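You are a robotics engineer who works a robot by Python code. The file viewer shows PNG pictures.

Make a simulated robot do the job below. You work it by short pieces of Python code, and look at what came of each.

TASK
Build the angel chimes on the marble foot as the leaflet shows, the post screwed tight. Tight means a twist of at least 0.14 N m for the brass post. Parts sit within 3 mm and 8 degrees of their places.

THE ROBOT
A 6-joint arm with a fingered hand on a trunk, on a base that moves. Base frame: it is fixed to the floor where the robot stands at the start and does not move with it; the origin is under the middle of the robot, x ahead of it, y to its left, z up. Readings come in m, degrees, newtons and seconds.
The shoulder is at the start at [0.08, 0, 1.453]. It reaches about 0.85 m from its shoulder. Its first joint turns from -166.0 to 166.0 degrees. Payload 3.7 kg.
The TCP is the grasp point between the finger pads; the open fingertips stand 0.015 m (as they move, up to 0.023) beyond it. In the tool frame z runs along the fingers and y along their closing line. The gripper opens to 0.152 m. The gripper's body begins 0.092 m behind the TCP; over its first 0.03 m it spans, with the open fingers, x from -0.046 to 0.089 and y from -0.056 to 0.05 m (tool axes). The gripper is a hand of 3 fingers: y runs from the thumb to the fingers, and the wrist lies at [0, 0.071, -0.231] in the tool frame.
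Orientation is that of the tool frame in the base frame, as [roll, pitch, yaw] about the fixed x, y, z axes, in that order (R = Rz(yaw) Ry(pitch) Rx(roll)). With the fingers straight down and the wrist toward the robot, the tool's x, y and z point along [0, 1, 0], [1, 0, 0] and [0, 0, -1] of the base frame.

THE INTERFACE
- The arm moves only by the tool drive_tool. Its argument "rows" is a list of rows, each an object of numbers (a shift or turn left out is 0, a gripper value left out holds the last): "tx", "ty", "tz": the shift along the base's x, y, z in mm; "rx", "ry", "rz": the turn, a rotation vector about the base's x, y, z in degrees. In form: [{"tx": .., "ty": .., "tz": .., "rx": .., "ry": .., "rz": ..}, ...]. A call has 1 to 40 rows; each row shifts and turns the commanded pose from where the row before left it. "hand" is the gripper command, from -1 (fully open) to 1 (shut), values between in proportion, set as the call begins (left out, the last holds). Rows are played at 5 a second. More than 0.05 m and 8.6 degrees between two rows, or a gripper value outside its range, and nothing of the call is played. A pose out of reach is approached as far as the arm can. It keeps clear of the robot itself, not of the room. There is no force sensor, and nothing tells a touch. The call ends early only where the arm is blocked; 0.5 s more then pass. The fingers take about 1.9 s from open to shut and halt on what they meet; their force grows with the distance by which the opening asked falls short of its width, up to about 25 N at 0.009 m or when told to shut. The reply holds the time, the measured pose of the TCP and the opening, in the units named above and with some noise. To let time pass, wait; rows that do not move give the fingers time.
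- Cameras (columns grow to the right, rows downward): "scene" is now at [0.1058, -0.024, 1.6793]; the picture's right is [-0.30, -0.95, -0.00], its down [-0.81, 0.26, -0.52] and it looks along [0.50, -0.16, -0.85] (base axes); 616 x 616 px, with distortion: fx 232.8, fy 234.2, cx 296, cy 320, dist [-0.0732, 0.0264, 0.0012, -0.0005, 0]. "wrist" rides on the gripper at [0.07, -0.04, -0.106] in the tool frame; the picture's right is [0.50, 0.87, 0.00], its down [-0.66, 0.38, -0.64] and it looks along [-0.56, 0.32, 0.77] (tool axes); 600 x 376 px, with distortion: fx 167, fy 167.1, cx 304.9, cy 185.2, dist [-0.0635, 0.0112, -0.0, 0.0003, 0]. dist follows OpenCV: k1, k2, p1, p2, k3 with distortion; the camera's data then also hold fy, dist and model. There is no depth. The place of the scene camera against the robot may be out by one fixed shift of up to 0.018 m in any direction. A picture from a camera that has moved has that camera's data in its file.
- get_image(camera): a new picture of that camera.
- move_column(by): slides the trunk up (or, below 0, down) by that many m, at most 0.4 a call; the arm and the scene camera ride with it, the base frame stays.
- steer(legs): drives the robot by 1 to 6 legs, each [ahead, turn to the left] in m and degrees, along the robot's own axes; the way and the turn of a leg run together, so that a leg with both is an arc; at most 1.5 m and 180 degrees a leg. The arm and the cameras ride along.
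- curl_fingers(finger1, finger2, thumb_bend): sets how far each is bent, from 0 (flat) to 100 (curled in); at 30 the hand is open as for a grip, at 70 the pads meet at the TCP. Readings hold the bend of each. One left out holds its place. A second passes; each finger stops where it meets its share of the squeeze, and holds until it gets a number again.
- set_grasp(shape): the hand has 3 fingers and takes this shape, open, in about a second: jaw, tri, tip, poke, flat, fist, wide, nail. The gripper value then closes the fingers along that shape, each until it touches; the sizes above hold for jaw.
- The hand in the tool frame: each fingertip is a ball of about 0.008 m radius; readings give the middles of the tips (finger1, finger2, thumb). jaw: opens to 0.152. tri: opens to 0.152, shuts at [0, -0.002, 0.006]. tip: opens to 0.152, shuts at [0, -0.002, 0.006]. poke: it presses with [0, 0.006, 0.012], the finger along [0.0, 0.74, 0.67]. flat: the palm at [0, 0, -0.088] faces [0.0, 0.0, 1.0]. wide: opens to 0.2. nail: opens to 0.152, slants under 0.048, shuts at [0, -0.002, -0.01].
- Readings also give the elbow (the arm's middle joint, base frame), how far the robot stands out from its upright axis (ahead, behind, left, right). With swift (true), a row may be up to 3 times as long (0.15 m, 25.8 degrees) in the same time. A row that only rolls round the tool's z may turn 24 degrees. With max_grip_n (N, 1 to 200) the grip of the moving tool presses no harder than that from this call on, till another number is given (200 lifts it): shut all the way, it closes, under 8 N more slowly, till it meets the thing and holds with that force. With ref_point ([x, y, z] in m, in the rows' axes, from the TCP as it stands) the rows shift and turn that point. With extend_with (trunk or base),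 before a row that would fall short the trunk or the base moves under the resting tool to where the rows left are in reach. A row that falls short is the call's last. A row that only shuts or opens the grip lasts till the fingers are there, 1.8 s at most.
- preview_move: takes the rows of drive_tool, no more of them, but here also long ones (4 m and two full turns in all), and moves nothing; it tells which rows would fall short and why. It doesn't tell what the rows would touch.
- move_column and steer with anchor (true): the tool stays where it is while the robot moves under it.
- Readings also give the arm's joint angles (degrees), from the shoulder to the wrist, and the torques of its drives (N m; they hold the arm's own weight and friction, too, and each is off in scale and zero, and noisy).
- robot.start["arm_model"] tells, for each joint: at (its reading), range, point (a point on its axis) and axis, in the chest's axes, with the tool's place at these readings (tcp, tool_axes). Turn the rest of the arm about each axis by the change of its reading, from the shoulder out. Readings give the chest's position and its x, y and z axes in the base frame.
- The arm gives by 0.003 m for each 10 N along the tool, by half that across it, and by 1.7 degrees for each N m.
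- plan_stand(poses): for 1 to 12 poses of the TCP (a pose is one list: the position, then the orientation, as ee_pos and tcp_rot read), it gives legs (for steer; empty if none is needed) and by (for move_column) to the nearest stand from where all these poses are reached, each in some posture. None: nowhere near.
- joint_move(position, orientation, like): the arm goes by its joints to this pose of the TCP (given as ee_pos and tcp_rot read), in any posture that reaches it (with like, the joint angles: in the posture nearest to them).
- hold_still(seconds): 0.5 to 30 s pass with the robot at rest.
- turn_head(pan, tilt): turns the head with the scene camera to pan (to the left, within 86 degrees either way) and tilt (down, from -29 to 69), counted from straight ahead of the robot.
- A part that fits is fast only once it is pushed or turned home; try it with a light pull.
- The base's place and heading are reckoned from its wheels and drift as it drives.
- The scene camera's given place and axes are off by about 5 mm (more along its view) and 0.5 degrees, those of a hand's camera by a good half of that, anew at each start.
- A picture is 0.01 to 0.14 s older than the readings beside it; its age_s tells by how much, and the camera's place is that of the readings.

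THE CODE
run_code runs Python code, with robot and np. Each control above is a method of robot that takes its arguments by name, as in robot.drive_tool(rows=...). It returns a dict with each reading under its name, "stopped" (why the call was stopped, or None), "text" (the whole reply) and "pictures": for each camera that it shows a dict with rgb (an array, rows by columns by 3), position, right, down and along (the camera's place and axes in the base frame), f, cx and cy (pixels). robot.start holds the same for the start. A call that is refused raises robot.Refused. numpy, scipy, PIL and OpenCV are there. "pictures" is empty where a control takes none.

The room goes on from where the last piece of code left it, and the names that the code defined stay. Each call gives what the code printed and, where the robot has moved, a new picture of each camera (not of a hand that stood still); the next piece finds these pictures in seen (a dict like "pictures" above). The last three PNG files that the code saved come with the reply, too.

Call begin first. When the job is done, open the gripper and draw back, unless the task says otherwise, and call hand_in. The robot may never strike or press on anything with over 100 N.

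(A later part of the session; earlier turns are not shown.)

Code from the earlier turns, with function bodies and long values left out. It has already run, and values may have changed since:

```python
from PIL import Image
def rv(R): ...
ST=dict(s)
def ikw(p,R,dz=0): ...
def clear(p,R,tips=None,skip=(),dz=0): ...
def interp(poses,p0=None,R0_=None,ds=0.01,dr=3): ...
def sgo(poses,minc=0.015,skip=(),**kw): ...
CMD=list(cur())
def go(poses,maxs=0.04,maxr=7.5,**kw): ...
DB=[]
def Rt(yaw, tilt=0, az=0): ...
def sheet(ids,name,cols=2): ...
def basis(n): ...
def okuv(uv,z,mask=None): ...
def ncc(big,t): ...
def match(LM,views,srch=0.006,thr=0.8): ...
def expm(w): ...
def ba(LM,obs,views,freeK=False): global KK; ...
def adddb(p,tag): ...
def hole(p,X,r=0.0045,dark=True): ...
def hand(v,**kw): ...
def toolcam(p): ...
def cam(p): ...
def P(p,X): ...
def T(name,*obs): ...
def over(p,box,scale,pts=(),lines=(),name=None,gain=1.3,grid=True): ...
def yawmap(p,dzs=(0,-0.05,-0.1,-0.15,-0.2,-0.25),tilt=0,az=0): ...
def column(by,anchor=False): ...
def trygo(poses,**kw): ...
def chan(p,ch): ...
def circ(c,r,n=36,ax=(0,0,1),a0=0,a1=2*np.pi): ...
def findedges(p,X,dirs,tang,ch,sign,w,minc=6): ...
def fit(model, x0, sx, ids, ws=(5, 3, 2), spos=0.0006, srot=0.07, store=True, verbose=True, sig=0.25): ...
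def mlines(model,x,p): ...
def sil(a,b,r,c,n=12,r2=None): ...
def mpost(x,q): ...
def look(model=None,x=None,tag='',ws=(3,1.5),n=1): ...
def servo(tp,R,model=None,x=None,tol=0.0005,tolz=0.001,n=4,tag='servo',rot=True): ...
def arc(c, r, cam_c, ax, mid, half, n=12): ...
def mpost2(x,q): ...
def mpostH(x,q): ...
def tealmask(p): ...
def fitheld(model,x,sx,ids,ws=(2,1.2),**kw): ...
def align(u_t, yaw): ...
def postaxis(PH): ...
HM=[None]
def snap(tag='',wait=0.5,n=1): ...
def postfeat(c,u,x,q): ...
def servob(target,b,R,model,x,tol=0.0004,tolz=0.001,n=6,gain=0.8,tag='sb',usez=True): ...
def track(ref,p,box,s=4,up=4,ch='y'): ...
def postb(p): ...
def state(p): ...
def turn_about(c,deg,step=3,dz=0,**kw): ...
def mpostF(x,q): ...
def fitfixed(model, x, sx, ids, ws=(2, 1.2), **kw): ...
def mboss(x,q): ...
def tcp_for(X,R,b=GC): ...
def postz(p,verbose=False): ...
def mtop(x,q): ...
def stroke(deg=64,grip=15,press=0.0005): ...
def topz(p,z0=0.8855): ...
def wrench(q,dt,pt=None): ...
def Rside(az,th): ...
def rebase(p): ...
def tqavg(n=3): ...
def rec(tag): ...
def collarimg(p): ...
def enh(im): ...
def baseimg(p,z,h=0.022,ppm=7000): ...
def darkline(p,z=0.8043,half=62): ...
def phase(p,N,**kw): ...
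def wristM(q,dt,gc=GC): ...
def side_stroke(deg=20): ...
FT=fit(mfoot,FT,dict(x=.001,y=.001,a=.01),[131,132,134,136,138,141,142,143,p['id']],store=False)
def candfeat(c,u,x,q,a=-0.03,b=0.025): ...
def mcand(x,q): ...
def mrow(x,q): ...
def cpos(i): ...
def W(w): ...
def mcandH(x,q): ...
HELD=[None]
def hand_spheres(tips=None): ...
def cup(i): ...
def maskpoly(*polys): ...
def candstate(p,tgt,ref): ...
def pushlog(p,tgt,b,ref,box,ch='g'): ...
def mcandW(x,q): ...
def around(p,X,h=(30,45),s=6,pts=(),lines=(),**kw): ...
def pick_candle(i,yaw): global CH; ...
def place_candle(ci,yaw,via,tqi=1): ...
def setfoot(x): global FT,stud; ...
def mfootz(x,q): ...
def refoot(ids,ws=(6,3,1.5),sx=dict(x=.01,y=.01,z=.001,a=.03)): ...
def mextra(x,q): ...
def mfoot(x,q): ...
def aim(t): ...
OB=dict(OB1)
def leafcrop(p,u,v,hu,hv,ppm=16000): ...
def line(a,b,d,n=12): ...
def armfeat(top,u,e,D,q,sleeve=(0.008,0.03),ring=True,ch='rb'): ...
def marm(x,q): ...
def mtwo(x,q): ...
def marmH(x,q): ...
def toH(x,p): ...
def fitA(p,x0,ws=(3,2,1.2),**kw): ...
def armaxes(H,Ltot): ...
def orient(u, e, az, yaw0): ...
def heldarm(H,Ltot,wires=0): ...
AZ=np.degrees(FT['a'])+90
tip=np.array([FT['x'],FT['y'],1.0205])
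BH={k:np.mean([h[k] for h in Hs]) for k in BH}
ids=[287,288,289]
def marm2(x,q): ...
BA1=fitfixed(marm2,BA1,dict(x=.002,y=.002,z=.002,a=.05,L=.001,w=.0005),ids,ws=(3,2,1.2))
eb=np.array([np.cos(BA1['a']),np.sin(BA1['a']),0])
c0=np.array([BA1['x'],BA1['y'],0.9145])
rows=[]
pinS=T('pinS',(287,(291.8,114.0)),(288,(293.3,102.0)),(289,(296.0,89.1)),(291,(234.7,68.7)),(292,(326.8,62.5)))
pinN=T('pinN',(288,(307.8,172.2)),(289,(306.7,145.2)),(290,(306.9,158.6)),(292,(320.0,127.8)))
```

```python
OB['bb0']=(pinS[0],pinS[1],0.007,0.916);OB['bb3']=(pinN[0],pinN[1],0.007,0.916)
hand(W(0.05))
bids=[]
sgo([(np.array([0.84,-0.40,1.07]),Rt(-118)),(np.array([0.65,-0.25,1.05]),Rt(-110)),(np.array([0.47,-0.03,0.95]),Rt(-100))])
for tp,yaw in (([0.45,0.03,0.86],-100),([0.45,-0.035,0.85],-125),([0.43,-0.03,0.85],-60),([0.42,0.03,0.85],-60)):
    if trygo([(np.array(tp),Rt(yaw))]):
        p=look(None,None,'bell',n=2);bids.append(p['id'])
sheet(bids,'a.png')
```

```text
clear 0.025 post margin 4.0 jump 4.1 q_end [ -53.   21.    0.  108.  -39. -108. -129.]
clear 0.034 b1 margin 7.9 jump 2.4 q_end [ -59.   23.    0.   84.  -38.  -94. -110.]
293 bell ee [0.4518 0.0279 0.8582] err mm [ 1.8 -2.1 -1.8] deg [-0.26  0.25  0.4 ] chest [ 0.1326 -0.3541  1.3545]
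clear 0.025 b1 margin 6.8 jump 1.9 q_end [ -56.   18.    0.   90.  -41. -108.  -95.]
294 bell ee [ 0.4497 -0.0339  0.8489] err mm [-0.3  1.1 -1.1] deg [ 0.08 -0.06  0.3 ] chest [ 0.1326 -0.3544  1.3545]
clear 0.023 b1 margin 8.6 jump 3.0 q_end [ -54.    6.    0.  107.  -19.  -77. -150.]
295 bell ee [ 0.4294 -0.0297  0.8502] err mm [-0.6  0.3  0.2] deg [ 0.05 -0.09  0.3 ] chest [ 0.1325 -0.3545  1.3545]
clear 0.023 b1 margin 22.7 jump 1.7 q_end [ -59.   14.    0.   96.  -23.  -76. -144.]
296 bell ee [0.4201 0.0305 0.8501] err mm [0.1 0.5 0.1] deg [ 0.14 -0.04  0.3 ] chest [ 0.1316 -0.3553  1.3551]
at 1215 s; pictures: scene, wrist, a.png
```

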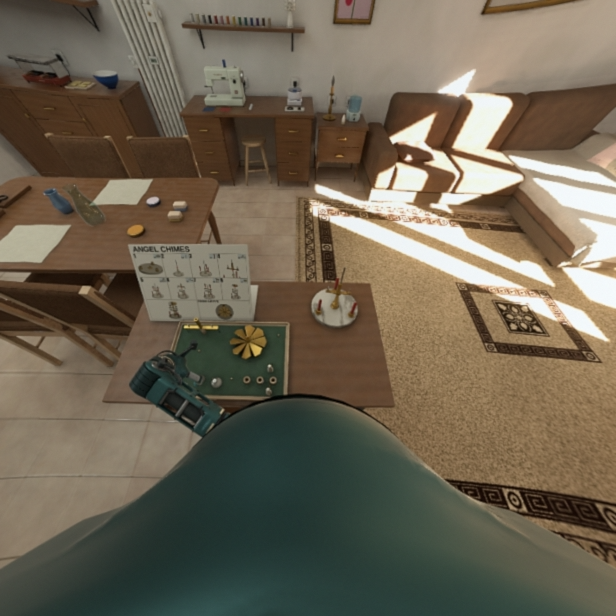

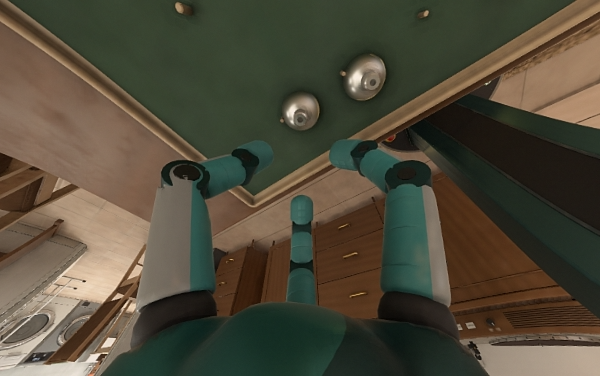

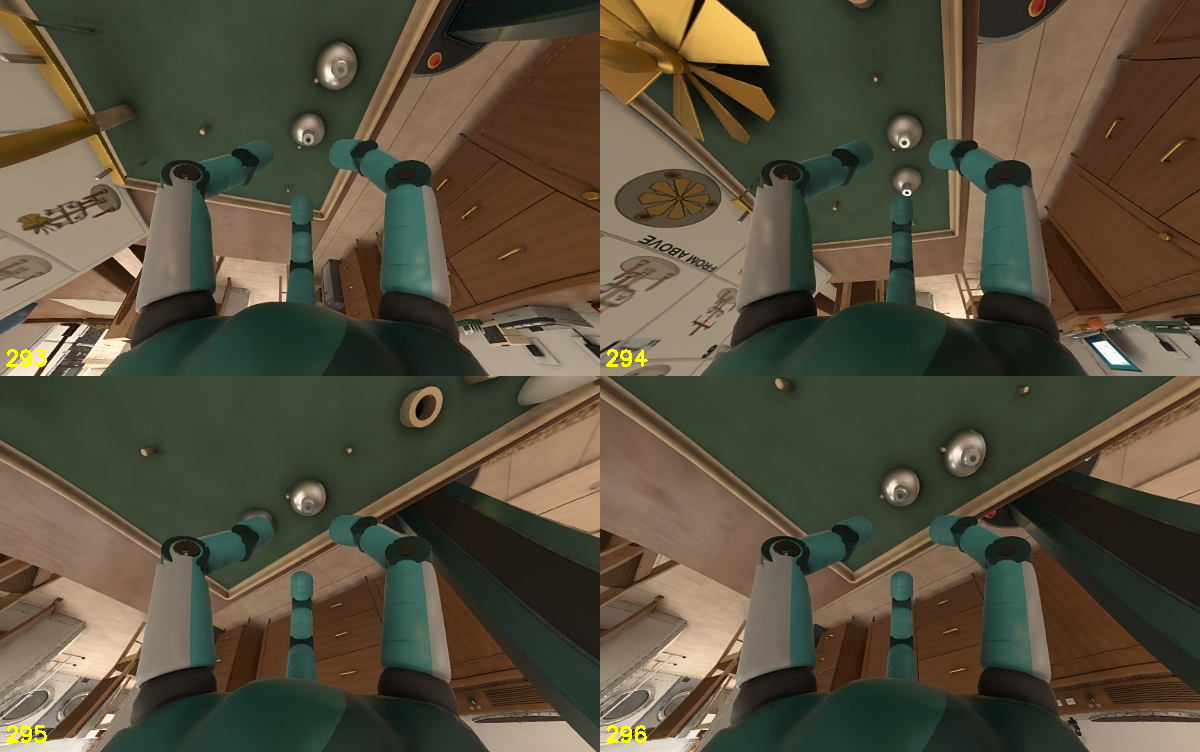

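```python
b1=np.array([0.448,0.017,0.8117]);b2=np.array([0.4455,-0.045,0.8117])
rows=[np.hstack([around(DB[i],X-[0,0,0.008],h=(28,28),s=6,pts=[X]) for i in bids]) for X in (b1,b2)]
Image.fromarray(np.vstack(rows)).save('a.png')
```

```text
at 1215 s; pictures: a.png
```

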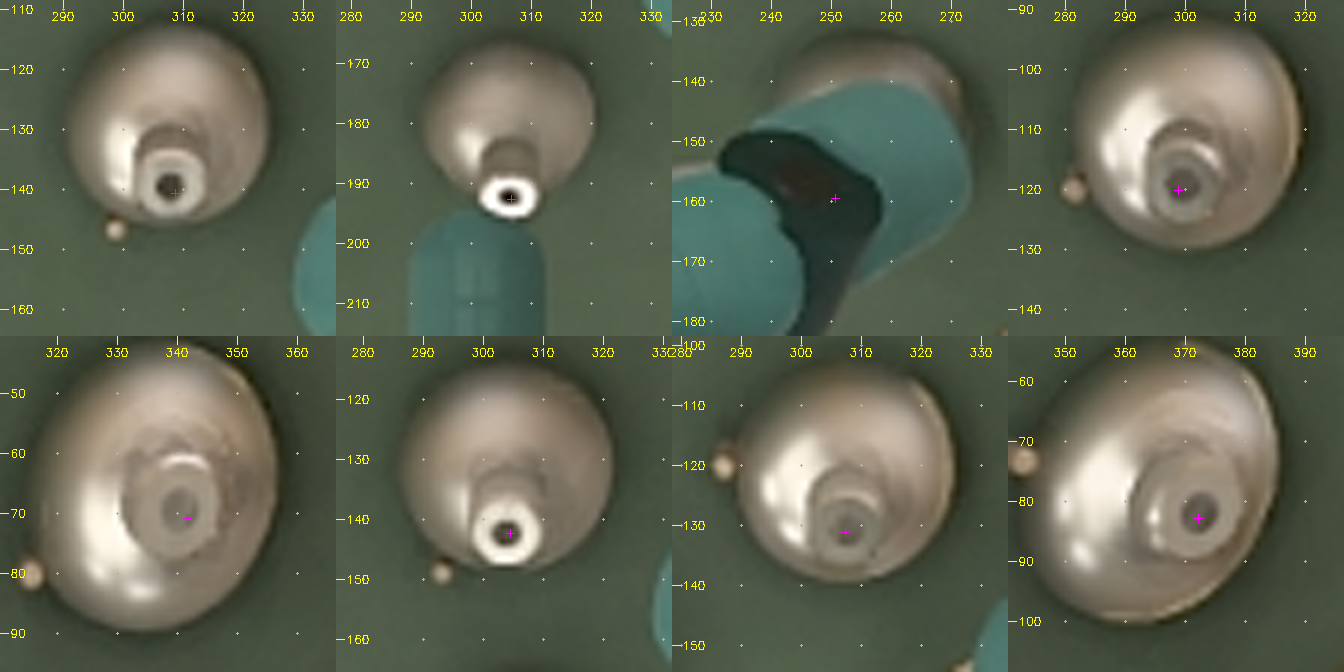

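```python
K1=T('k1',(293,(307.7,139.5)),(294,(306.3,192.2)),(296,(299.7,119.3)))
K2=T('k2',(293,(340.2,69.0)),(294,(303.8,142.3)),(295,(307.7,131.0)),(296,(372.3,81.8)))
```

```text
k1 [0.4488 0.0161 0.8117] [[0.7, 0.2], [-0.3, 0.0], [-0.4, -0.4]]
k2 [ 0.4464 -0.0454  0.8121] [[0.9, 0.9], [-0.2, -0.1], [-0.4, -0.6], [0.4, -0.3]]
at 1215 s; pictures: none, as the robot has not moved
```

```python
def bellfeat(top,u,D,q,rim=True,knob=False,half=75):
    u=u/np.linalg.norm(u);F=[circ(top,D['ri'],12,u)+('y',1)]
    if rim: F.append(arc(top-u*D['H'],D['R'],q['c'],u,0,half,20)+('r',-1))
    if knob: F.append(circ(top,D['ro'],16,u)+('y',0))
    return F
UZ=np.array([0,0,1.])
def mbells(x,q):
    F=[]
    for k in x['which']: F+=bellfeat(np.array([x['x'+k],x['y'+k],x['z']]),UZ,x,q,knob=x.get('knob',False))
    return F
BL0=dict(x1=K1[0],y1=K1[1],x2=K2[0],y2=K2[1],z=0.8118,H=0.0268,R=0.0165,ri=0.0023,ro=0.0055,which='12',knob=True)
BL=fit(mbells,BL0,dict(x1=.002,y1=.002,x2=.002,y2=.002,z=.002,H=.003,R=.003,ri=.001,ro=.001),bids,ws=(3,2,1.2),verbose=2)
b1=np.array([BL['x1'],BL['y1'],BL['z']]);b2=np.array([BL['x2'],BL['y2'],BL['z']])
def bl(X): return [circ(X-UZ*h,BL['ro'],24)[0] for h in (0.0,0.01)]+[circ(X-UZ*BL['H'],BL['R'],48)[0]]
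rows=[np.hstack([around(DB[i],X-[0,0,0.008],h=(28,28),s=6,lines=bl(X)) for i in bids]) for X in (b1,b2)]
Image.fromarray(np.vstack(rows)).save('a.png')
```

```text
edges 314 med px 0.202 x1=0.4485(0.34) y1=0.0161(0.54) x2=0.4462(0.34) y2=-0.0454(0.31) z=0.8120(0.90) H=0.0235(0.31) R=0.0134(0.11) ri=0.0023(0.03) ro=0.0051(0.05)
[[-0.66 -0.07  0.19 -0.01 -0.02  0.01]
 [ 0.09 -0.12 -0.23 -0.01 -0.03  0.  ]
 [ 0.45  0.29 -0.31  0.05  0.    0.01]
 [ 0.16 -0.09  0.32  0.02  0.01 -0.02]]
at 1215 s; pictures: a.png
```

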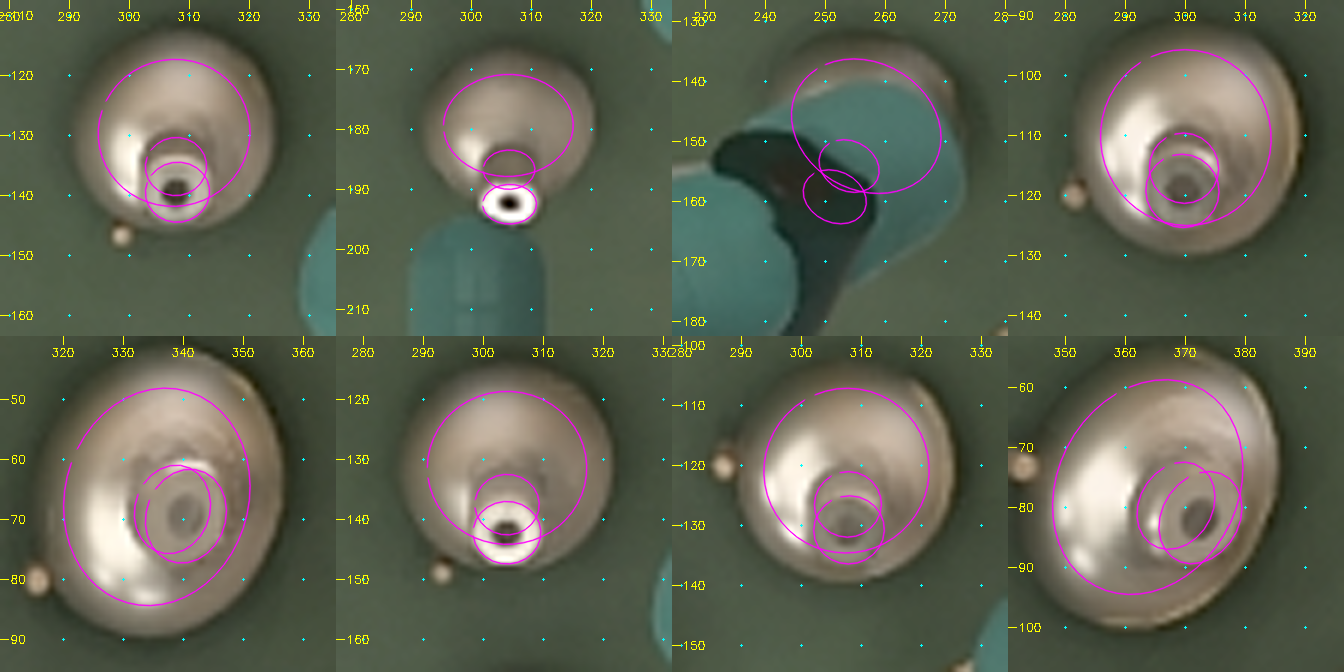

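```python
def bellfeat(top,u,D,q,rim=True,knob=False,half=80):
    u=u/np.linalg.norm(u);F=[circ(top,D['ri'],12,u)+('y',1)]
    if rim: F.append(arc(top-u*D['H'],D['R'],q['c'],u,0,half,20)+(D.get('ch','red'),D.get('sg',-1)))
    if knob: F.append(arc(top,D['ro'],q['c'],u,180,100,10)+('y',0))
    return F
for i in bids: DB[i].pop('dv',None)
BL=fit(mbells,dict(BL0,R=0.0175),dict(x1=.002,y1=.002,x2=.002,y2=.002,z=.002,H=.003,R=.003,ri=.001,ro=.001),bids,ws=(2,1.5,1.2),verbose=2)
b1=np.array([BL['x1'],BL['y1'],BL['z']]);b2=np.array([BL['x2'],BL['y2'],BL['z']])
def bl(X): return [circ(X-UZ*h,BL['ro'],24)[0] for h in (0.0,0.012)]+[circ(X-UZ*BL['H'],BL['R'],48)[0]]
rows=[np.hstack([around(DB[i],X-[0,0,0.008],h=(28,28),s=6,lines=bl(X)) for i in bids]) for X in (b1,b2)]
Image.fromarray(np.vstack(rows)).save('a.png')
```

```text
edges 156 med px 0.098 x1=0.4486(0.34) y1=0.0160(0.54) x2=0.4462(0.35) y2=-0.0453(0.31) z=0.8123(0.90) H=0.0266(1.30) R=0.0180(0.15) ri=0.0023(0.03) ro=0.0051(0.05)
[[-0.73  0.04 -0.24  0.01  0.01  0.01]
 [ 0.12 -0.14  0.08 -0.01  0.01  0.  ]
 [ 0.46  0.2  -0.11  0.   -0.    0.  ]
 [ 0.18 -0.09  0.23 -0.01 -0.   -0.02]]
at 1215 s; pictures: a.png
```

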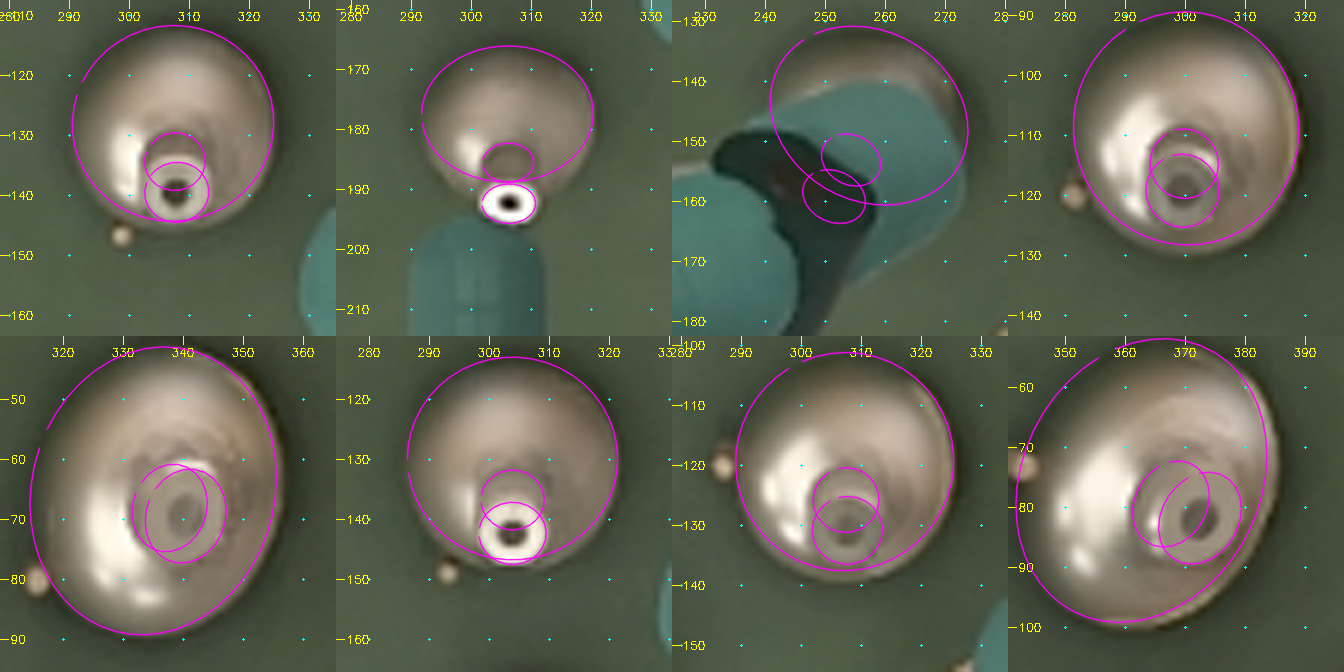

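```python
rows=[]
for X in (pinS,pinN):
    rows.append(np.hstack([around(DB[i],X-[0,0,0.012],h=(11,15),s=10,pts=[X],lines=[circ(X-UZ*h,r,24)[0] for h,r in ((0.012,0.0045),)],grid=False) for i in (287,288,289,290,291,292)]))
Image.fromarray(np.vstack(rows)).save('a.png')
old=[i for i in (range(len(DB)) if isinstance(DB,list) else DB)]
print(len(old))
```

```text
297
at 1215 s; pictures: a.png
```

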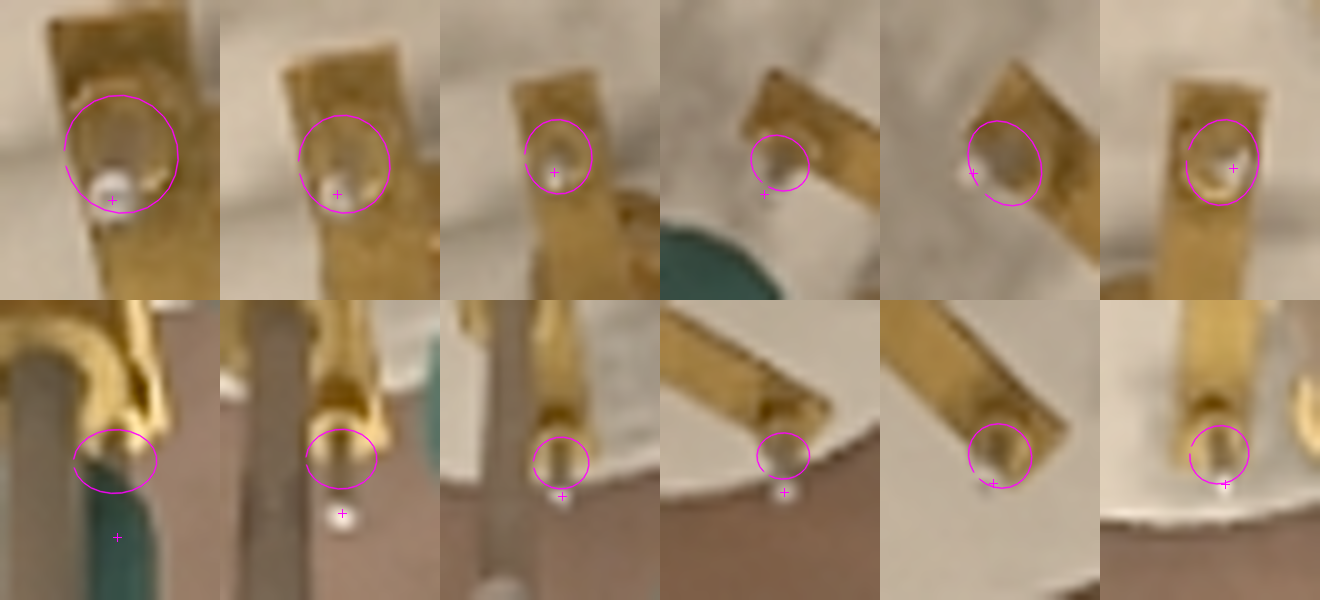

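```python
GCt=np.array([0,-0.001,0.005])
def tipsW(w):
    r=w/2+0.008;return [[r*np.cos(np.radians(a)),r*np.sin(np.radians(a))-0.001,0.006] for a in (30,150,270)]
print(ST['fingertips'],ST['gripper_width'])
for nm,pin in (('S',pinS),('N',pinN)):
    res=[]
    for dz in (0,-0.05):
      for yaw in list(range(-190,-110,5))+list(range(-90,0,5)):
        for az in range(-120,121,15):
            R=Rt(yaw,8,az);tp=np.r_[pin[:2],0.912]-R@GCt
            q,m=ikw(tp,R,dz)
            if q is None or m<4 or q[3]<14: continue
            d,k,q,m=clear(tp,R,tipsW(0.018),skip=('bb0','bb1','bb2','bb3'),dz=dz)
            res.append((round(d*1e3,1),k,dz,yaw,az,round(m),round(q[3])))
    res.sort(reverse=True)
    print(nm);print([r for r in res if r[3]<-100][:12]);print([r for r in res if r[3]>-100][:6])
```

```text
[[0.0292, 0.0165, 0.0058], [-0.0286, 0.0165, 0.005], [-0.0002, -0.0325, 0.0061]] 0.0498
S
[(np.float64(5.6), 'post', -0.05, -160, 90, 21, 23), (np.float64(5.5), 'post', -0.05, -165, 75, 26, 28), (np.float64(4.7), 'post', -0.05, -170, 60, 29, 31), (np.float64(4.5), 'post', -0.05, -155, 90, 29, 31), (np.float64(4.5), 'post', -0.05, -175, 60, 19, 21), (np.float64(4.2), 'post', -0.05, -160, 75, 32, 34), (np.float64(3.9), 'post', -0.05, -150, 105, 24, 26), (np.float64(3.9), 'post', -0.05, -150, 90, 34, 36), (np.float64(3.5), 'post', 0, -150, 75, 26, 28), (np.float64(3.5), 'post', 0, -155, 75, 14, 16), (np.float64(3.5), 'post', -0.05, -150, 75, 41, 43), (np.float64(3.5), 'post', -0.05, -155, 75, 37, 39)]
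[(np.float64(4.1), 'post', 0, -75, 90, 25, 27), (np.float64(4.1), 'post', -0.05, -70, 105, 32, 34), (np.float64(4.1), 'post', -0.05, -75, 90, 27, 43), (np.float64(3.9), 'post', 0, -70, 90, 16, 18), (np.float64(3.9), 'post', 0, -75, 75, 34, 36), (np.float64(3.9), 'post', -0.05, -70, 90, 33, 40)]
N
[(np.float64(4.9), 'post', 0, -135, -90, 36, 38), (np.float64(4.9), 'post', 0, -140, -105, 21, 23), (np.float64(4.9), 'post', -0.05, -135, -90, 40, 50), (np.float64(4.9), 'post', -0.05, -140, -105, 40, 42), (np.float64(4.7), 'post', 0, -115, -120, 22, 40), (np.float64(4.7), 'post', -0.05, -115, -120, 17, 51), (np.float64(4.4), 'post', 0, -115, -105, 22, 45), (np.float64(4.4), 'post', -0.05, -115, -105, 17, 55), (np.float64(4.3), 'post', 0, -140, -90, 32, 34), (np.float64(4.3), 'post', -0.05, -140, -90, 39, 47), (np.float64(4.2), 'post', 0, -135, -75, 42, 44), (np.float64(4.2), 'post', -0.05, -135, -75, 40, 54)]
[(np.float64(7.0), 'post', -0.05, -20, -90, 25, 27), (np.float64(6.9), 'post', -0.05, -15, -75, 27, 29), (np.float64(6.3), 'post', -0.05, -25, -105, 19, 21), (np.float64(6.1), 'post', -0.05, -10, -60, 27, 31), (np.float64(5.9), 'post', -0.05, -25, -90, 32, 34), (np.float64(5.8), 'post', -0.05, -5, -60, 17, 19)]
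at 1215 s; pictures: none, as the robot has not moved
```

```python
pg1=T('pg1',(293,(298.6,146.6)),(296,(281.3,120)))
pg2=T('pg2',(293,(315.7,80.2)),(294,(293.1,148.8)),(295,(287,120.1)),(296,(343,73.3)))
OB['pg1']=(pg1[0],pg1[1],0.002,pg1[2]);OB['pg2']=(pg2[0],pg2[1],0.002,pg2[2])
OB['b1']=(b1[0],b1[1],0.018,0.812);OB['b2']=(b2[0],b2[1],0.018,0.812)
sgo([(np.array([0.44,-0.02,0.92]),Rt(-90))])
column(-0.05)
for yaw in range(-130,-50,10):
    R=Rt(yaw,8,yaw+250);tp=b2-[0,0,0.0035]-R@GCt
    d,k,q,m=clear(tp,R,tipsW(0.024),skip=('b2',));print(yaw,round(d*1e3,1),k,round(m),None if q is None else q.round())
```

```text
pg1 [0.4518 0.0345 0.7945] [[0.0, 0.0], [-0.0, -0.1]]
pg2 [ 0.4588 -0.0304  0.7943] [[0.2, 0.2], [0.0, 0.1], [0.0, -0.1], [0.0, -0.2]]
clear 0.031 b1 margin 13.7 jump 2.3 q_end [ -57.   16.    0.  108.  -36. -101. -130.]
t 1217.7 pos [0.4405, -0.023, 0.8688] rot [179.7, 0.0, -89.5] w 0.0498 bend [57.0, 57.0, 57.0] q [-56.5, 16.0, 0.0, 108.6, -35.0, -101.2, -130.3] chest [0.1331, -0.3547, 1.3045]
-130 6.7 tab 3 [ -51.   15.    0.   99.  -34. -112.  -94.]
-120 6.7 tab 8 [ -51.   14.    0.  100.  -33. -107. -102.]
-110 6.7 tab 13 [ -51.   13.    0.  102.  -31. -102. -111.]
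-100 6.7 tab 18 [ -50.   12.    0.  103.  -28.  -97. -119.]
-90 6.7 tab 22 [ -49.   11.    0.  105.  -25.  -93. -128.]
-80 6.7 tab 26 [ -48.   10.    0.  105.  -20.  -89. -138.]
-70 5.0 pg2 25 [ -47.   10.    0.  106.  -15.  -86. -147.]
-60 3.3 pg2 15 [ -46.   10.    0.  106.  -10.  -84. -157.]
at 1218 s; pictures: scene, wrist
```

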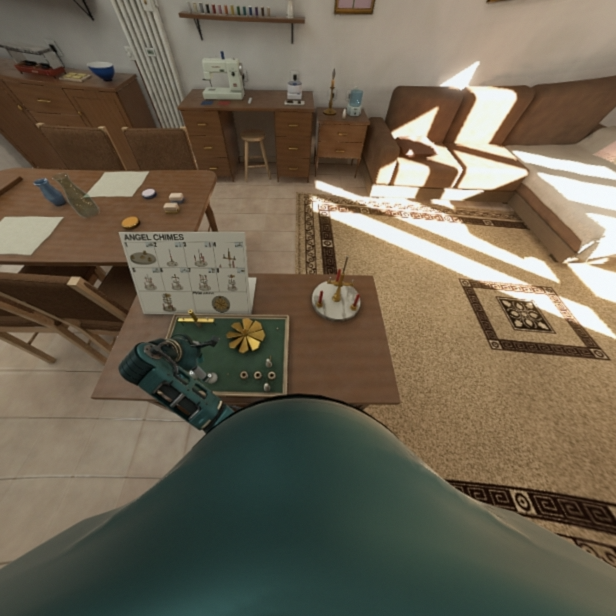

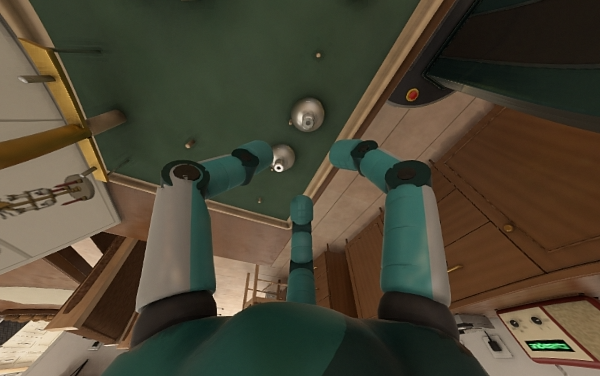

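```python
hand(W(0.025))
Rg=Rt(-100,8,150);gp=b2-[0,0,0.0035]
sgo([(gp-Rg@GCt+[0,0,0.03],Rg)],minc=0.008)
p=look(mbells,BL,'b2')
print(p['t']-CMD[0],np.degrees(rv(p['Rt']@Rg.T)))
go([(CMD[0]+[0,0,-0.016],CMD[1])],maxs=0.008)
p=servob(gp+[0,0,0.014],GCt,Rg,mbells,BL,n=2,tol=0.0005)
over(p,(240,110,370,230),7,lines=bl(b2)+bl(b1),name='a.png');
```

```text
clear 0.014 b2 margin 12.2 jump 1.6 q_end [ -50.   13.    0.  108.  -29. -103. -122.]
297 b2 ee [ 0.4471 -0.045   0.8418] err mm [ 1.2  0.5 -2. ] deg [ 0.01 -0.33  0.06] chest [ 0.1332 -0.3549  1.3045]
[ 0.0008  0.0016 -0.0015] [ 0.0197 -0.3283  0.0345]
298 sb ee [ 0.4435 -0.0441  0.829 ] err mm [-2.4  1.4  1.2] deg [ 0.01 -0.33  0.06] chest [ 0.1331 -0.3547  1.3045]
   off mm [ 2.08 -1.22 -0.96] deg [-0.    0.33 -0.04]
299 sb ee [ 0.4458 -0.045   0.8269] err mm [-1.7  1.4 -0.2] deg [ 0.01 -0.33  0.06] chest [ 0.1331 -0.3548  1.3045]
   off mm [-0.45 -0.09  0.49] deg [-0.    0.33 -0.04]
at 1223 s; pictures: scene, wrist, a.png
```

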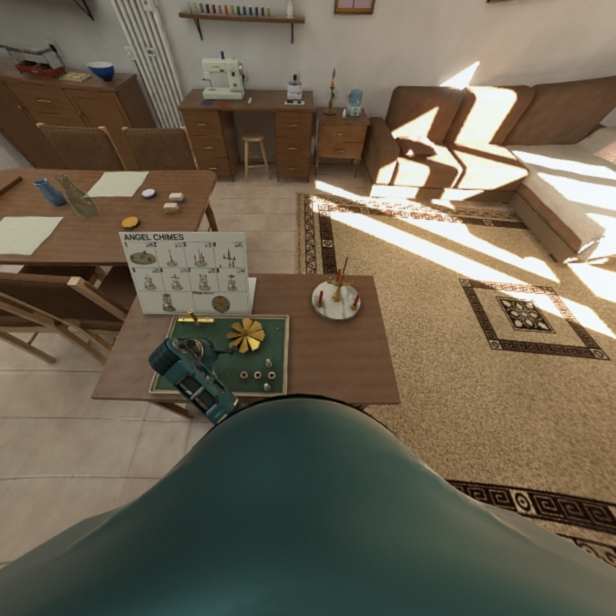

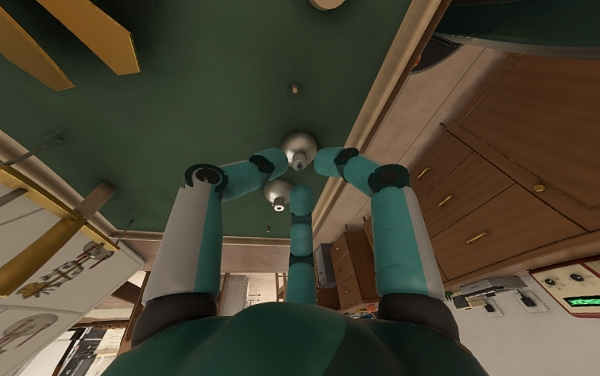

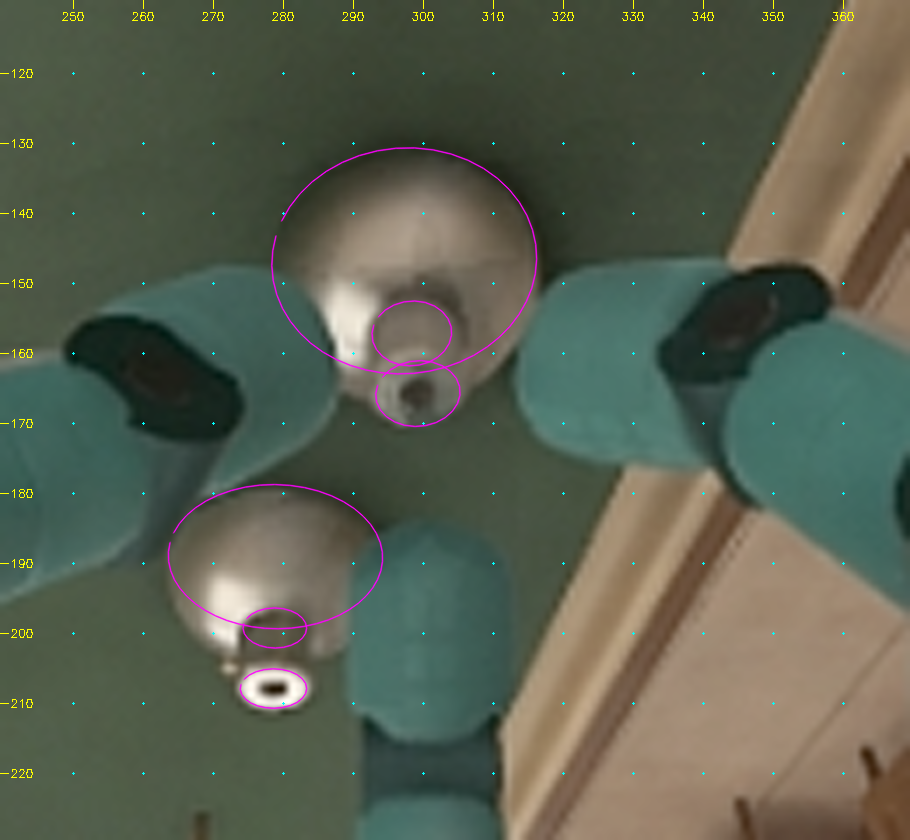

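```python
gp=b2-[0,0,0.0026]
go([(CMD[0]+[0,0,-0.0115],CMD[1])],maxs=0.006)
p=servob(gp,GCt,Rg,mbells,BL,n=3,tol=0.0004,tolz=0.0006)
hand(W(0.0145));pa=look(mbells,BL,'b2');print((gp-(pa['t']+pa['Rt']@GCt))*1e3,ST['fingertips'],pa['tq'])
hand(W(0.0075));pb=look(None,None,'b2');print(ST['gripper_width'],ST['fingertips'],pb['tq'])
Image.fromarray(np.hstack([over(q,(270,130,335,215),7,grid=False) for q in (p,pa,pb)])).save('a.png')
```

```text
300 sb ee [ 0.4469 -0.0456  0.8147] err mm [-0.6  0.8 -0.9] deg [ 0.01 -0.33  0.06] chest [ 0.1331 -0.3548  1.3045]
   off mm [-1.46 -0.27 -0.39] deg [-0.02  0.33 -0.05]
301 sb ee [ 0.4461 -0.0448  0.814 ] err mm [-0.3  1.9 -1.3] deg [ 0.01 -0.33  0.06] chest [ 0.1331 -0.3548  1.3045]
   off mm [-0.22 -0.55 -0.25] deg [-0.    0.33 -0.03]
302 sb ee [ 0.4461 -0.0448  0.8141] err mm [-0.1  2.3 -1. ] deg [ 0.01 -0.33  0.06] chest [ 0.1331 -0.3547  1.3045]
   off mm [-0.27 -0.46 -0.41] deg [-0.01  0.33 -0.03]
303 sb ee [ 0.4459 -0.0467  0.8142] err mm [-0.1  0.8 -0.5] deg [ 0.01 -0.33  0.06] chest [ 0.1331 -0.3547  1.3045]
   off mm [-0.12  0.46  0.32] deg [-0.01  0.33 -0.05]
304 b2 ee [ 0.4459 -0.0467  0.8142] err mm [-0.1  0.8 -0.5] deg [ 0.01 -0.33  0.06] chest [ 0.1331 -0.3548  1.3045]
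[-0.2527  0.3047  0.3627] [[0.0136, 0.0078, 0.0059], [-0.0142, 0.007, 0.007], [0.0009, -0.0159, 0.006]] [ 0.2  13.04  0.35  5.34 -0.43  0.3   0.03]
305 b2 ee [ 0.4459 -0.0467  0.8143] err mm [-0.1  0.8 -0.4] deg [ 0.01 -0.33  0.06] chest [ 0.1331 -0.3547  1.3045]
0.0107 [[0.0099, 0.0058, 0.0055], [-0.0103, 0.0066, 0.005], [0.0001, -0.0107, 0.004]] [ 0.13 12.98  0.42  5.31 -0.41  0.31  0.02]
at 1230 s; pictures: scene, wrist, a.png
```

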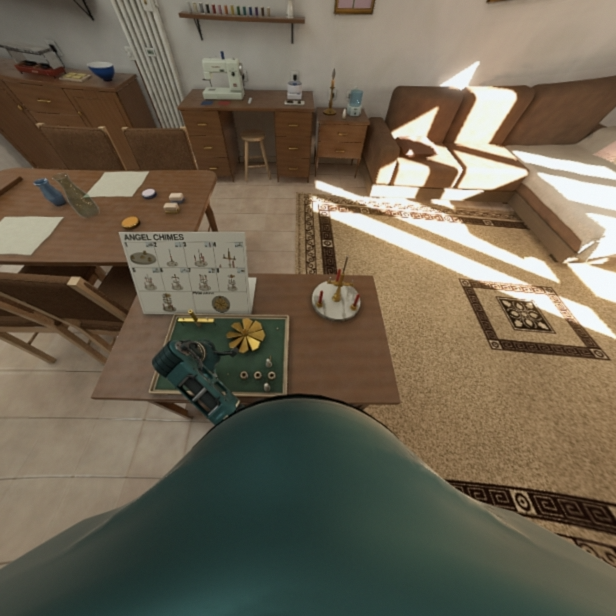

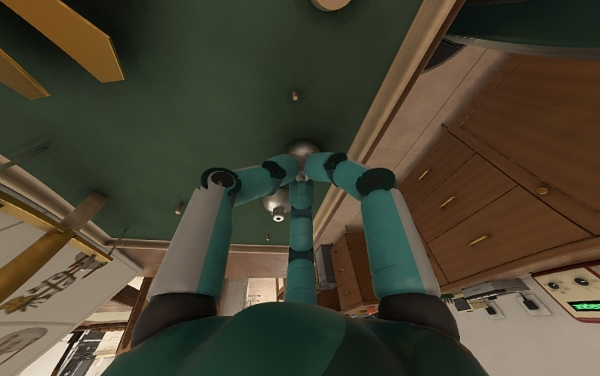

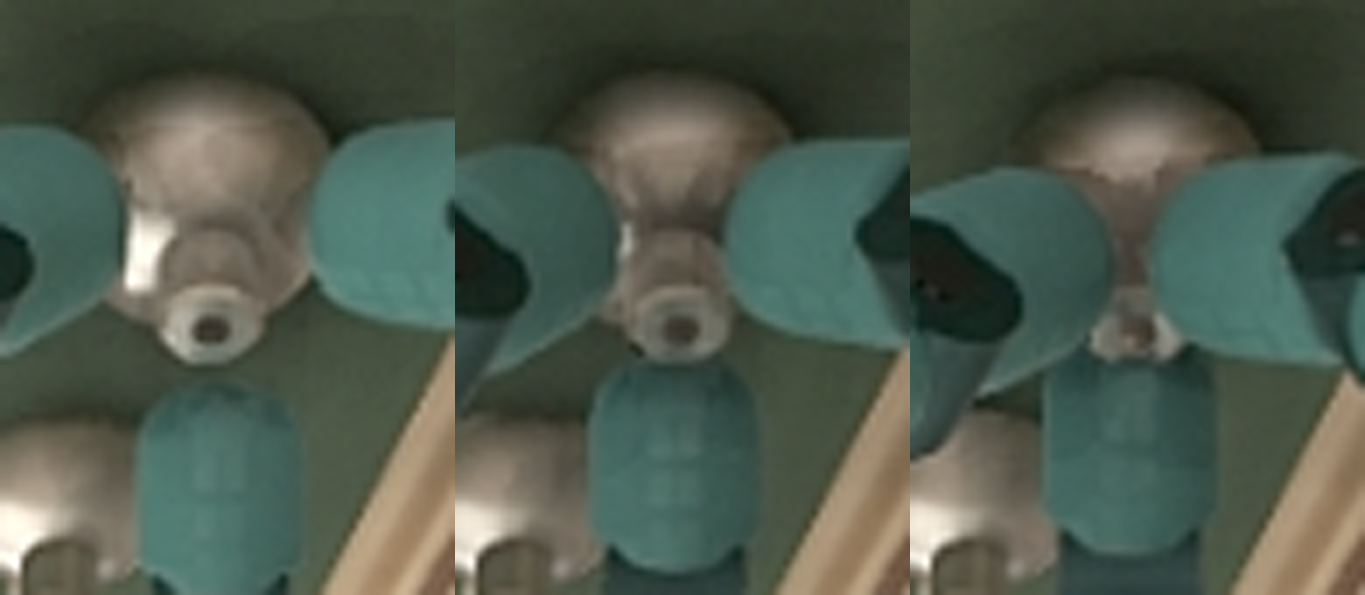

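```python
def toHb(top,p):
    t=p['Rt'].T@(top-p['t']);u=p['Rt'].T@UZ;return dict(BL,x=t[0],y=t[1],z=t[2],ax=u[0]/-u[2],ay=u[1]/-u[2])
def bellH(H):
    u=np.array([H['ax'],H['ay'],-1.]);u/=np.linalg.norm(u);return np.array([H['x'],H['y'],H['z']]),u
def mbellH(x,q):
    t,u=bellH(x);return bellfeat(q['t']+q['R']@t,q['R']@u,x,q,knob=True)
H0=toHb(b2,pa);print(bellH(H0))
go([(CMD[0]+[0,0,0.01],CMD[1])],maxs=0.004);pc=look(None,None,'b2',n=2)
go([(CMD[0]+[0,0,0.03],CMD[1])],maxs=0.008);pd=look(None,None,'b2',n=3)
print(ST['gripper_width'],ST['fingertips'])
Image.fromarray(np.hstack([over(q,(275,135,330,195),8,grid=False,lines=mlines(mbellH,H0,q)) for q in (pa,pc,pd)])).save('a.png')
```

```text
(array([-0.0004, -0.0003,  0.0021]), array([-0.0489,  0.1252, -0.9909]))
306 b2 ee [ 0.4462 -0.0471  0.8247] err mm [ 0.2  0.4 -0. ] deg [ 0.01 -0.33  0.06] chest [ 0.1331 -0.3547  1.3045]
307 b2 ee [ 0.4459 -0.0467  0.8537] err mm [-0.1  0.8 -1. ] deg [ 0.01 -0.33  0.06] chest [ 0.1331 -0.3547  1.3045]
0.0105 [[0.0111, 0.0059, 0.0049], [-0.0103, 0.0066, 0.005], [0.0001, -0.0107, 0.004]]
at 1233 s; pictures: scene, wrist, a.png
```

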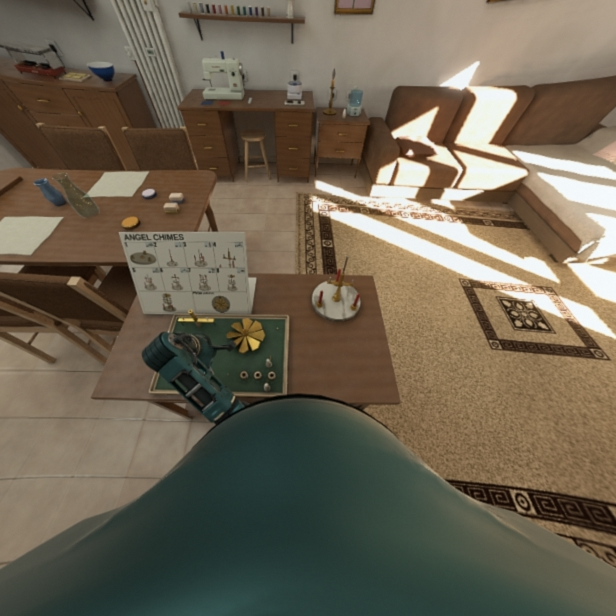

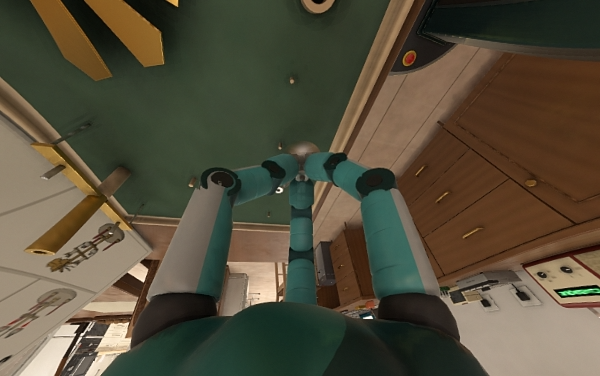

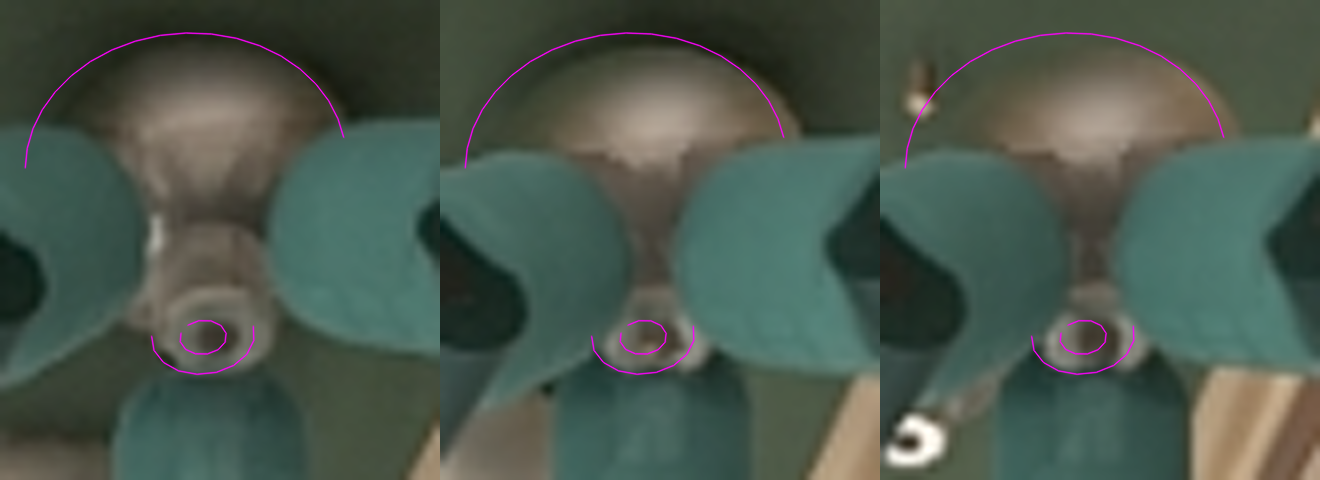

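```python
def heldbell(H):
    t,u=bellH(H);U,V=basis(u)
    return [np.r_[t-u*0.022+0.012*(np.cos(a)*U+np.sin(a)*V),0.006] for a in np.linspace(0,2*np.pi,10,endpoint=False)]
HELD[0]=heldbell(H0);OB.pop('b2')
HM[0]=maskpoly([(275,132),(328,132),(328,190),(275,190)])
t_t,u_t=bellH(H0);Rp=align(u_t,-160);print(np.degrees(rv(Rp@Rt(-160,8,90).T)))
tp=pinS+[0,0,0.055]-Rp@t_t
path=[(CMD[0]+[0,0,0.09],CMD[1]),(np.array([0.62,-0.33,0.99]),align(u_t,-135)),(np.array([0.72,-0.51,0.985]),Rp),(np.r_[tp[0],tp[1]-0.025,0.98],Rp),(tp,Rp)]
sgo(path,minc=0.004)
p=look(mfoot,FT,'b2',n=3)
over(p,(220,50,390,230),6,lines=mlines(mbellH,H0,p)+mlines(mfoot,FT,p),pts=[pinS,pinN],name='a.png');
```

```text
[-0.3008 -0.1777 -0.0124]
clear 0.014 post margin -9.0 jump 7.4 q_end [  17.   63.    0.   40.  -26.  -84. -120.]
Traceback (most recent call last):
  File "code129", line 9, in <module>
    sgo(path,minc=0.004)
    ~~~^^^^^^^^^^^^^^^^^
  File "code11", line 21, in sgo
    if d<minc or m<0.5 or j>30: raise RuntimeError('path not safe')
                                ^^^^^^^^^^^^^^^^^^^^^^^^^^^^^^^^^^^
RuntimeError: path not safe
at 1233 s; pictures: none, as the robot has not moved
```

```python
for pp,RR in interp(path):
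    q,m=ikw(pp,RR)
    if m<6: print(pp.round(3),round(m),None if q is None else q.round())
```

```text
[ 0.446 -0.047  0.881] 6 [ -50.   16.    0.  113.  -30. -109. -127.]
[ 0.446 -0.047  0.89 ] 4 [ -50.   17.    0.  114.  -30. -111. -128.]
[ 0.446 -0.047  0.899] 2 [ -50.   18.    0.  115.  -31. -113. -129.]
[ 0.446 -0.047  0.908] 1 [ -50.   19.    0.  116.  -31. -114. -130.]
[ 0.446 -0.047  0.917] -1 [ -50.   20.    0.  117.  -31. -116. -131.]
[ 0.446 -0.047  0.927] -2 [ -50.   21.    0.  118.  -32. -117. -132.]
[ 0.446 -0.047  0.936] -4 [ -49.   22.    0.  119.  -32. -119. -133.]
[ 0.446 -0.047  0.945] -6 [ -49.   23.    0.  119.  -33. -121. -134.]
[ 0.451 -0.056  0.946] -6 [ -48.   22.    0.  120.  -33. -121. -135.]
[ 0.456 -0.064  0.947] -6 [ -47.   22.    0.  121.  -33. -121. -135.]
[ 0.461 -0.072  0.949] -7 [ -45.   22.    0.  122.  -33. -122. -136.]
[ 0.466 -0.081  0.95 ] -7 [ -44.   22.    0.  123.  -33. -122. -137.]
[ 0.472 -0.089  0.951] -7 [ -42.   21.    0.  123.  -33. -122. -137.]
[ 0.477 -0.097  0.953] -8 [ -41.   21.    0.  124.  -33. -123. -138.]
[ 0.482 -0.106  0.954] -8 [ -39.   21.    0.  125.  -33. -123. -138.]
[ 0.487 -0.114  0.955] -8 [ -38.   21.    0.  125.  -33. -123. -139.]
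[ 0.492 -0.122  0.957] -8 [ -36.   21.    0.  126.  -32. -123. -139.]
[ 0.497 -0.131  0.958] -8 [ -35.   21.    0.  126.  -32. -123. -140.]
[ 0.502 -0.139  0.959] -9 [ -33.   21.    0.  126.  -32. -124. -141.]
[ 0.507 -0.147  0.961] -9 [ -31.   21.    0.  127.  -32. -124. -141.]
[ 0.513 -0.155  0.962] -9 [ -30.   21.    0.  127.  -32. -124. -142.]
[ 0.518 -0.164  0.963] -9 [ -28.   21.    0.  127.  -31. -124. -142.]
[ 0.523 -0.172  0.965] -9 [ -27.   22.    0.  127.  -31. -124. -143.]
[ 0.528 -0.18   0.966] -9 [ -25.   22.    0.  127.  -31. -124. -143.]
[ 0.533 -0.189  0.967] -9 [ -23.   22.    0.  127.  -31. -124. -143.]
[ 0.538 -0.197  0.969] -9 [ -22.   22.    0.  127.  -30. -124. -144.]
[ 0.543 -0.205  0.97 ] -9 [ -20.   23.    0.  127.  -30. -124. -144.]
[ 0.548 -0.214  0.971] -9 [ -18.   23.    0.  127.  -30. -124. -145.]
[ 0.553 -0.222  0.973] -9 [ -17.   23.    0.  126.  -30. -124. -145.]
[ 0.559 -0.23   0.974] -9 [ -15.   24.    0.  126.  -29. -124. -145.]
[ 0.564 -0.239  0.975] -9 [ -14.   24.    0.  126.  -29. -124. -146.]
[ 0.569 -0.247  0.977] -9 [ -12.   24.    0.  125.  -29. -124. -146.]
[ 0.574 -0.255  0.978] -8 [ -11.   25.    0.  125.  -28. -123. -146.]
[ 0.579 -0.264  0.979] -8 [  -9.   25.    0.  124.  -28. -123. -146.]
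[ 0.584 -0.272  0.981] -8 [  -8.   26.    0.  123.  -28. -123. -146.]
[ 0.589 -0.28   0.982] -8 [  -6.   26.    0.  123.  -28. -123. -147.]
[ 0.594 -0.288  0.983] -7 [  -5.   27.    0.  122.  -27. -122. -147.]
[ 0.6   -0.297  0.985] -7 [  -3.   27.    0.  121.  -27. -122. -147.]
[ 0.605 -0.305  0.986] -7 [  -2.   28.    0.  120.  -27. -122. -147.]
[ 0.61  -0.313  0.987] -6 [  -1.   29.    0.  119.  -26. -121. -147.]
[ 0.615 -0.322  0.989] -6 [   1.   29.    0.  118.  -26. -121. -147.]
[ 0.62 -0.33  0.99] -6 [   2.   30.    0.  117.  -26. -121. -147.]
[ 0.625 -0.339  0.99 ] -5 [   3.   30.    0.  116.  -26. -120. -146.]
[ 0.63  -0.347  0.99 ] -4 [   4.   31.    0.  115.  -26. -119. -146.]
[ 0.634 -0.356  0.989] -4 [   5.   31.    0.  114.  -25. -119. -146.]
[ 0.639 -0.364  0.989] -3 [   7.   32.    0.  112.  -25. -118. -145.]
[ 0.644 -0.373  0.989] -3 [   8.   32.    0.  111.  -25. -118. -145.]
[ 0.649 -0.381  0.989] -2 [   9.   33.    0.  110.  -25. -117. -145.]
[ 0.653 -0.39   0.988] -1 [  10.   34.    0.  108.  -25. -116. -144.]
[ 0.658 -0.399  0.988] 0 [  11.   34.    0.  107.  -25. -115. -144.]
[ 0.663 -0.407  0.988] 0 [  12.   35.    0.  105.  -25. -115. -143.]
[ 0.668 -0.416  0.988] 1 [  13.   36.    0.  104.  -25. -114. -143.]
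[ 0.672 -0.424  0.987] 2 [  14.   36.    0.  102.  -25. -113. -142.]
[ 0.677 -0.433  0.987] 3 [  15.   37.    0.  100.  -25. -112. -142.]
[ 0.682 -0.441  0.987] 4 [  16.   38.    0.   98.  -25. -111. -141.]
[ 0.687 -0.45   0.987] 4 [  17.   39.    0.   96.  -25. -111. -140.]
[ 0.691 -0.459  0.986] 5 [  18.   40.    0.   94.  -24. -110. -140.]
at 1233 s; pictures: none, as the robot has not moved
```

```python
path=[(np.array([0.45,-0.05,0.87]),CMD[1]),(np.array([0.48,-0.10,0.91]),Rt(-100,4,60)),(np.array([0.55,-0.27,0.92]),Rt(-120,6,20)),(np.array([0.64,-0.42,0.95]),Rt(-140,8,20)),(np.array([0.72,-0.51,0.98]),Rp),(np.r_[tp[0],tp[1]-0.025,0.98],Rp),(tp,Rp)]
sgo(path,minc=0.004)
p=look(mfoot,FT,'b2',n=3)
over(p,(220,50,390,230),6,lines=mlines(mbellH,H0,p)+mlines(mfoot,FT,p),pts=[pinS,pinN],name='a.png');
```

```text
clear 0.014 post margin 7.4 jump 7.3 q_end [  17.   63.    0.   40.  -26.  -84. -120.]
308 b2 ee [ 0.8112 -0.4773  0.9737] err mm [-1.4  1.4  2.4] deg [-0.23  0.12 -0.23] chest [ 0.1332 -0.355   1.3045]
at 1239 s; pictures: scene, wrist, a.png
```

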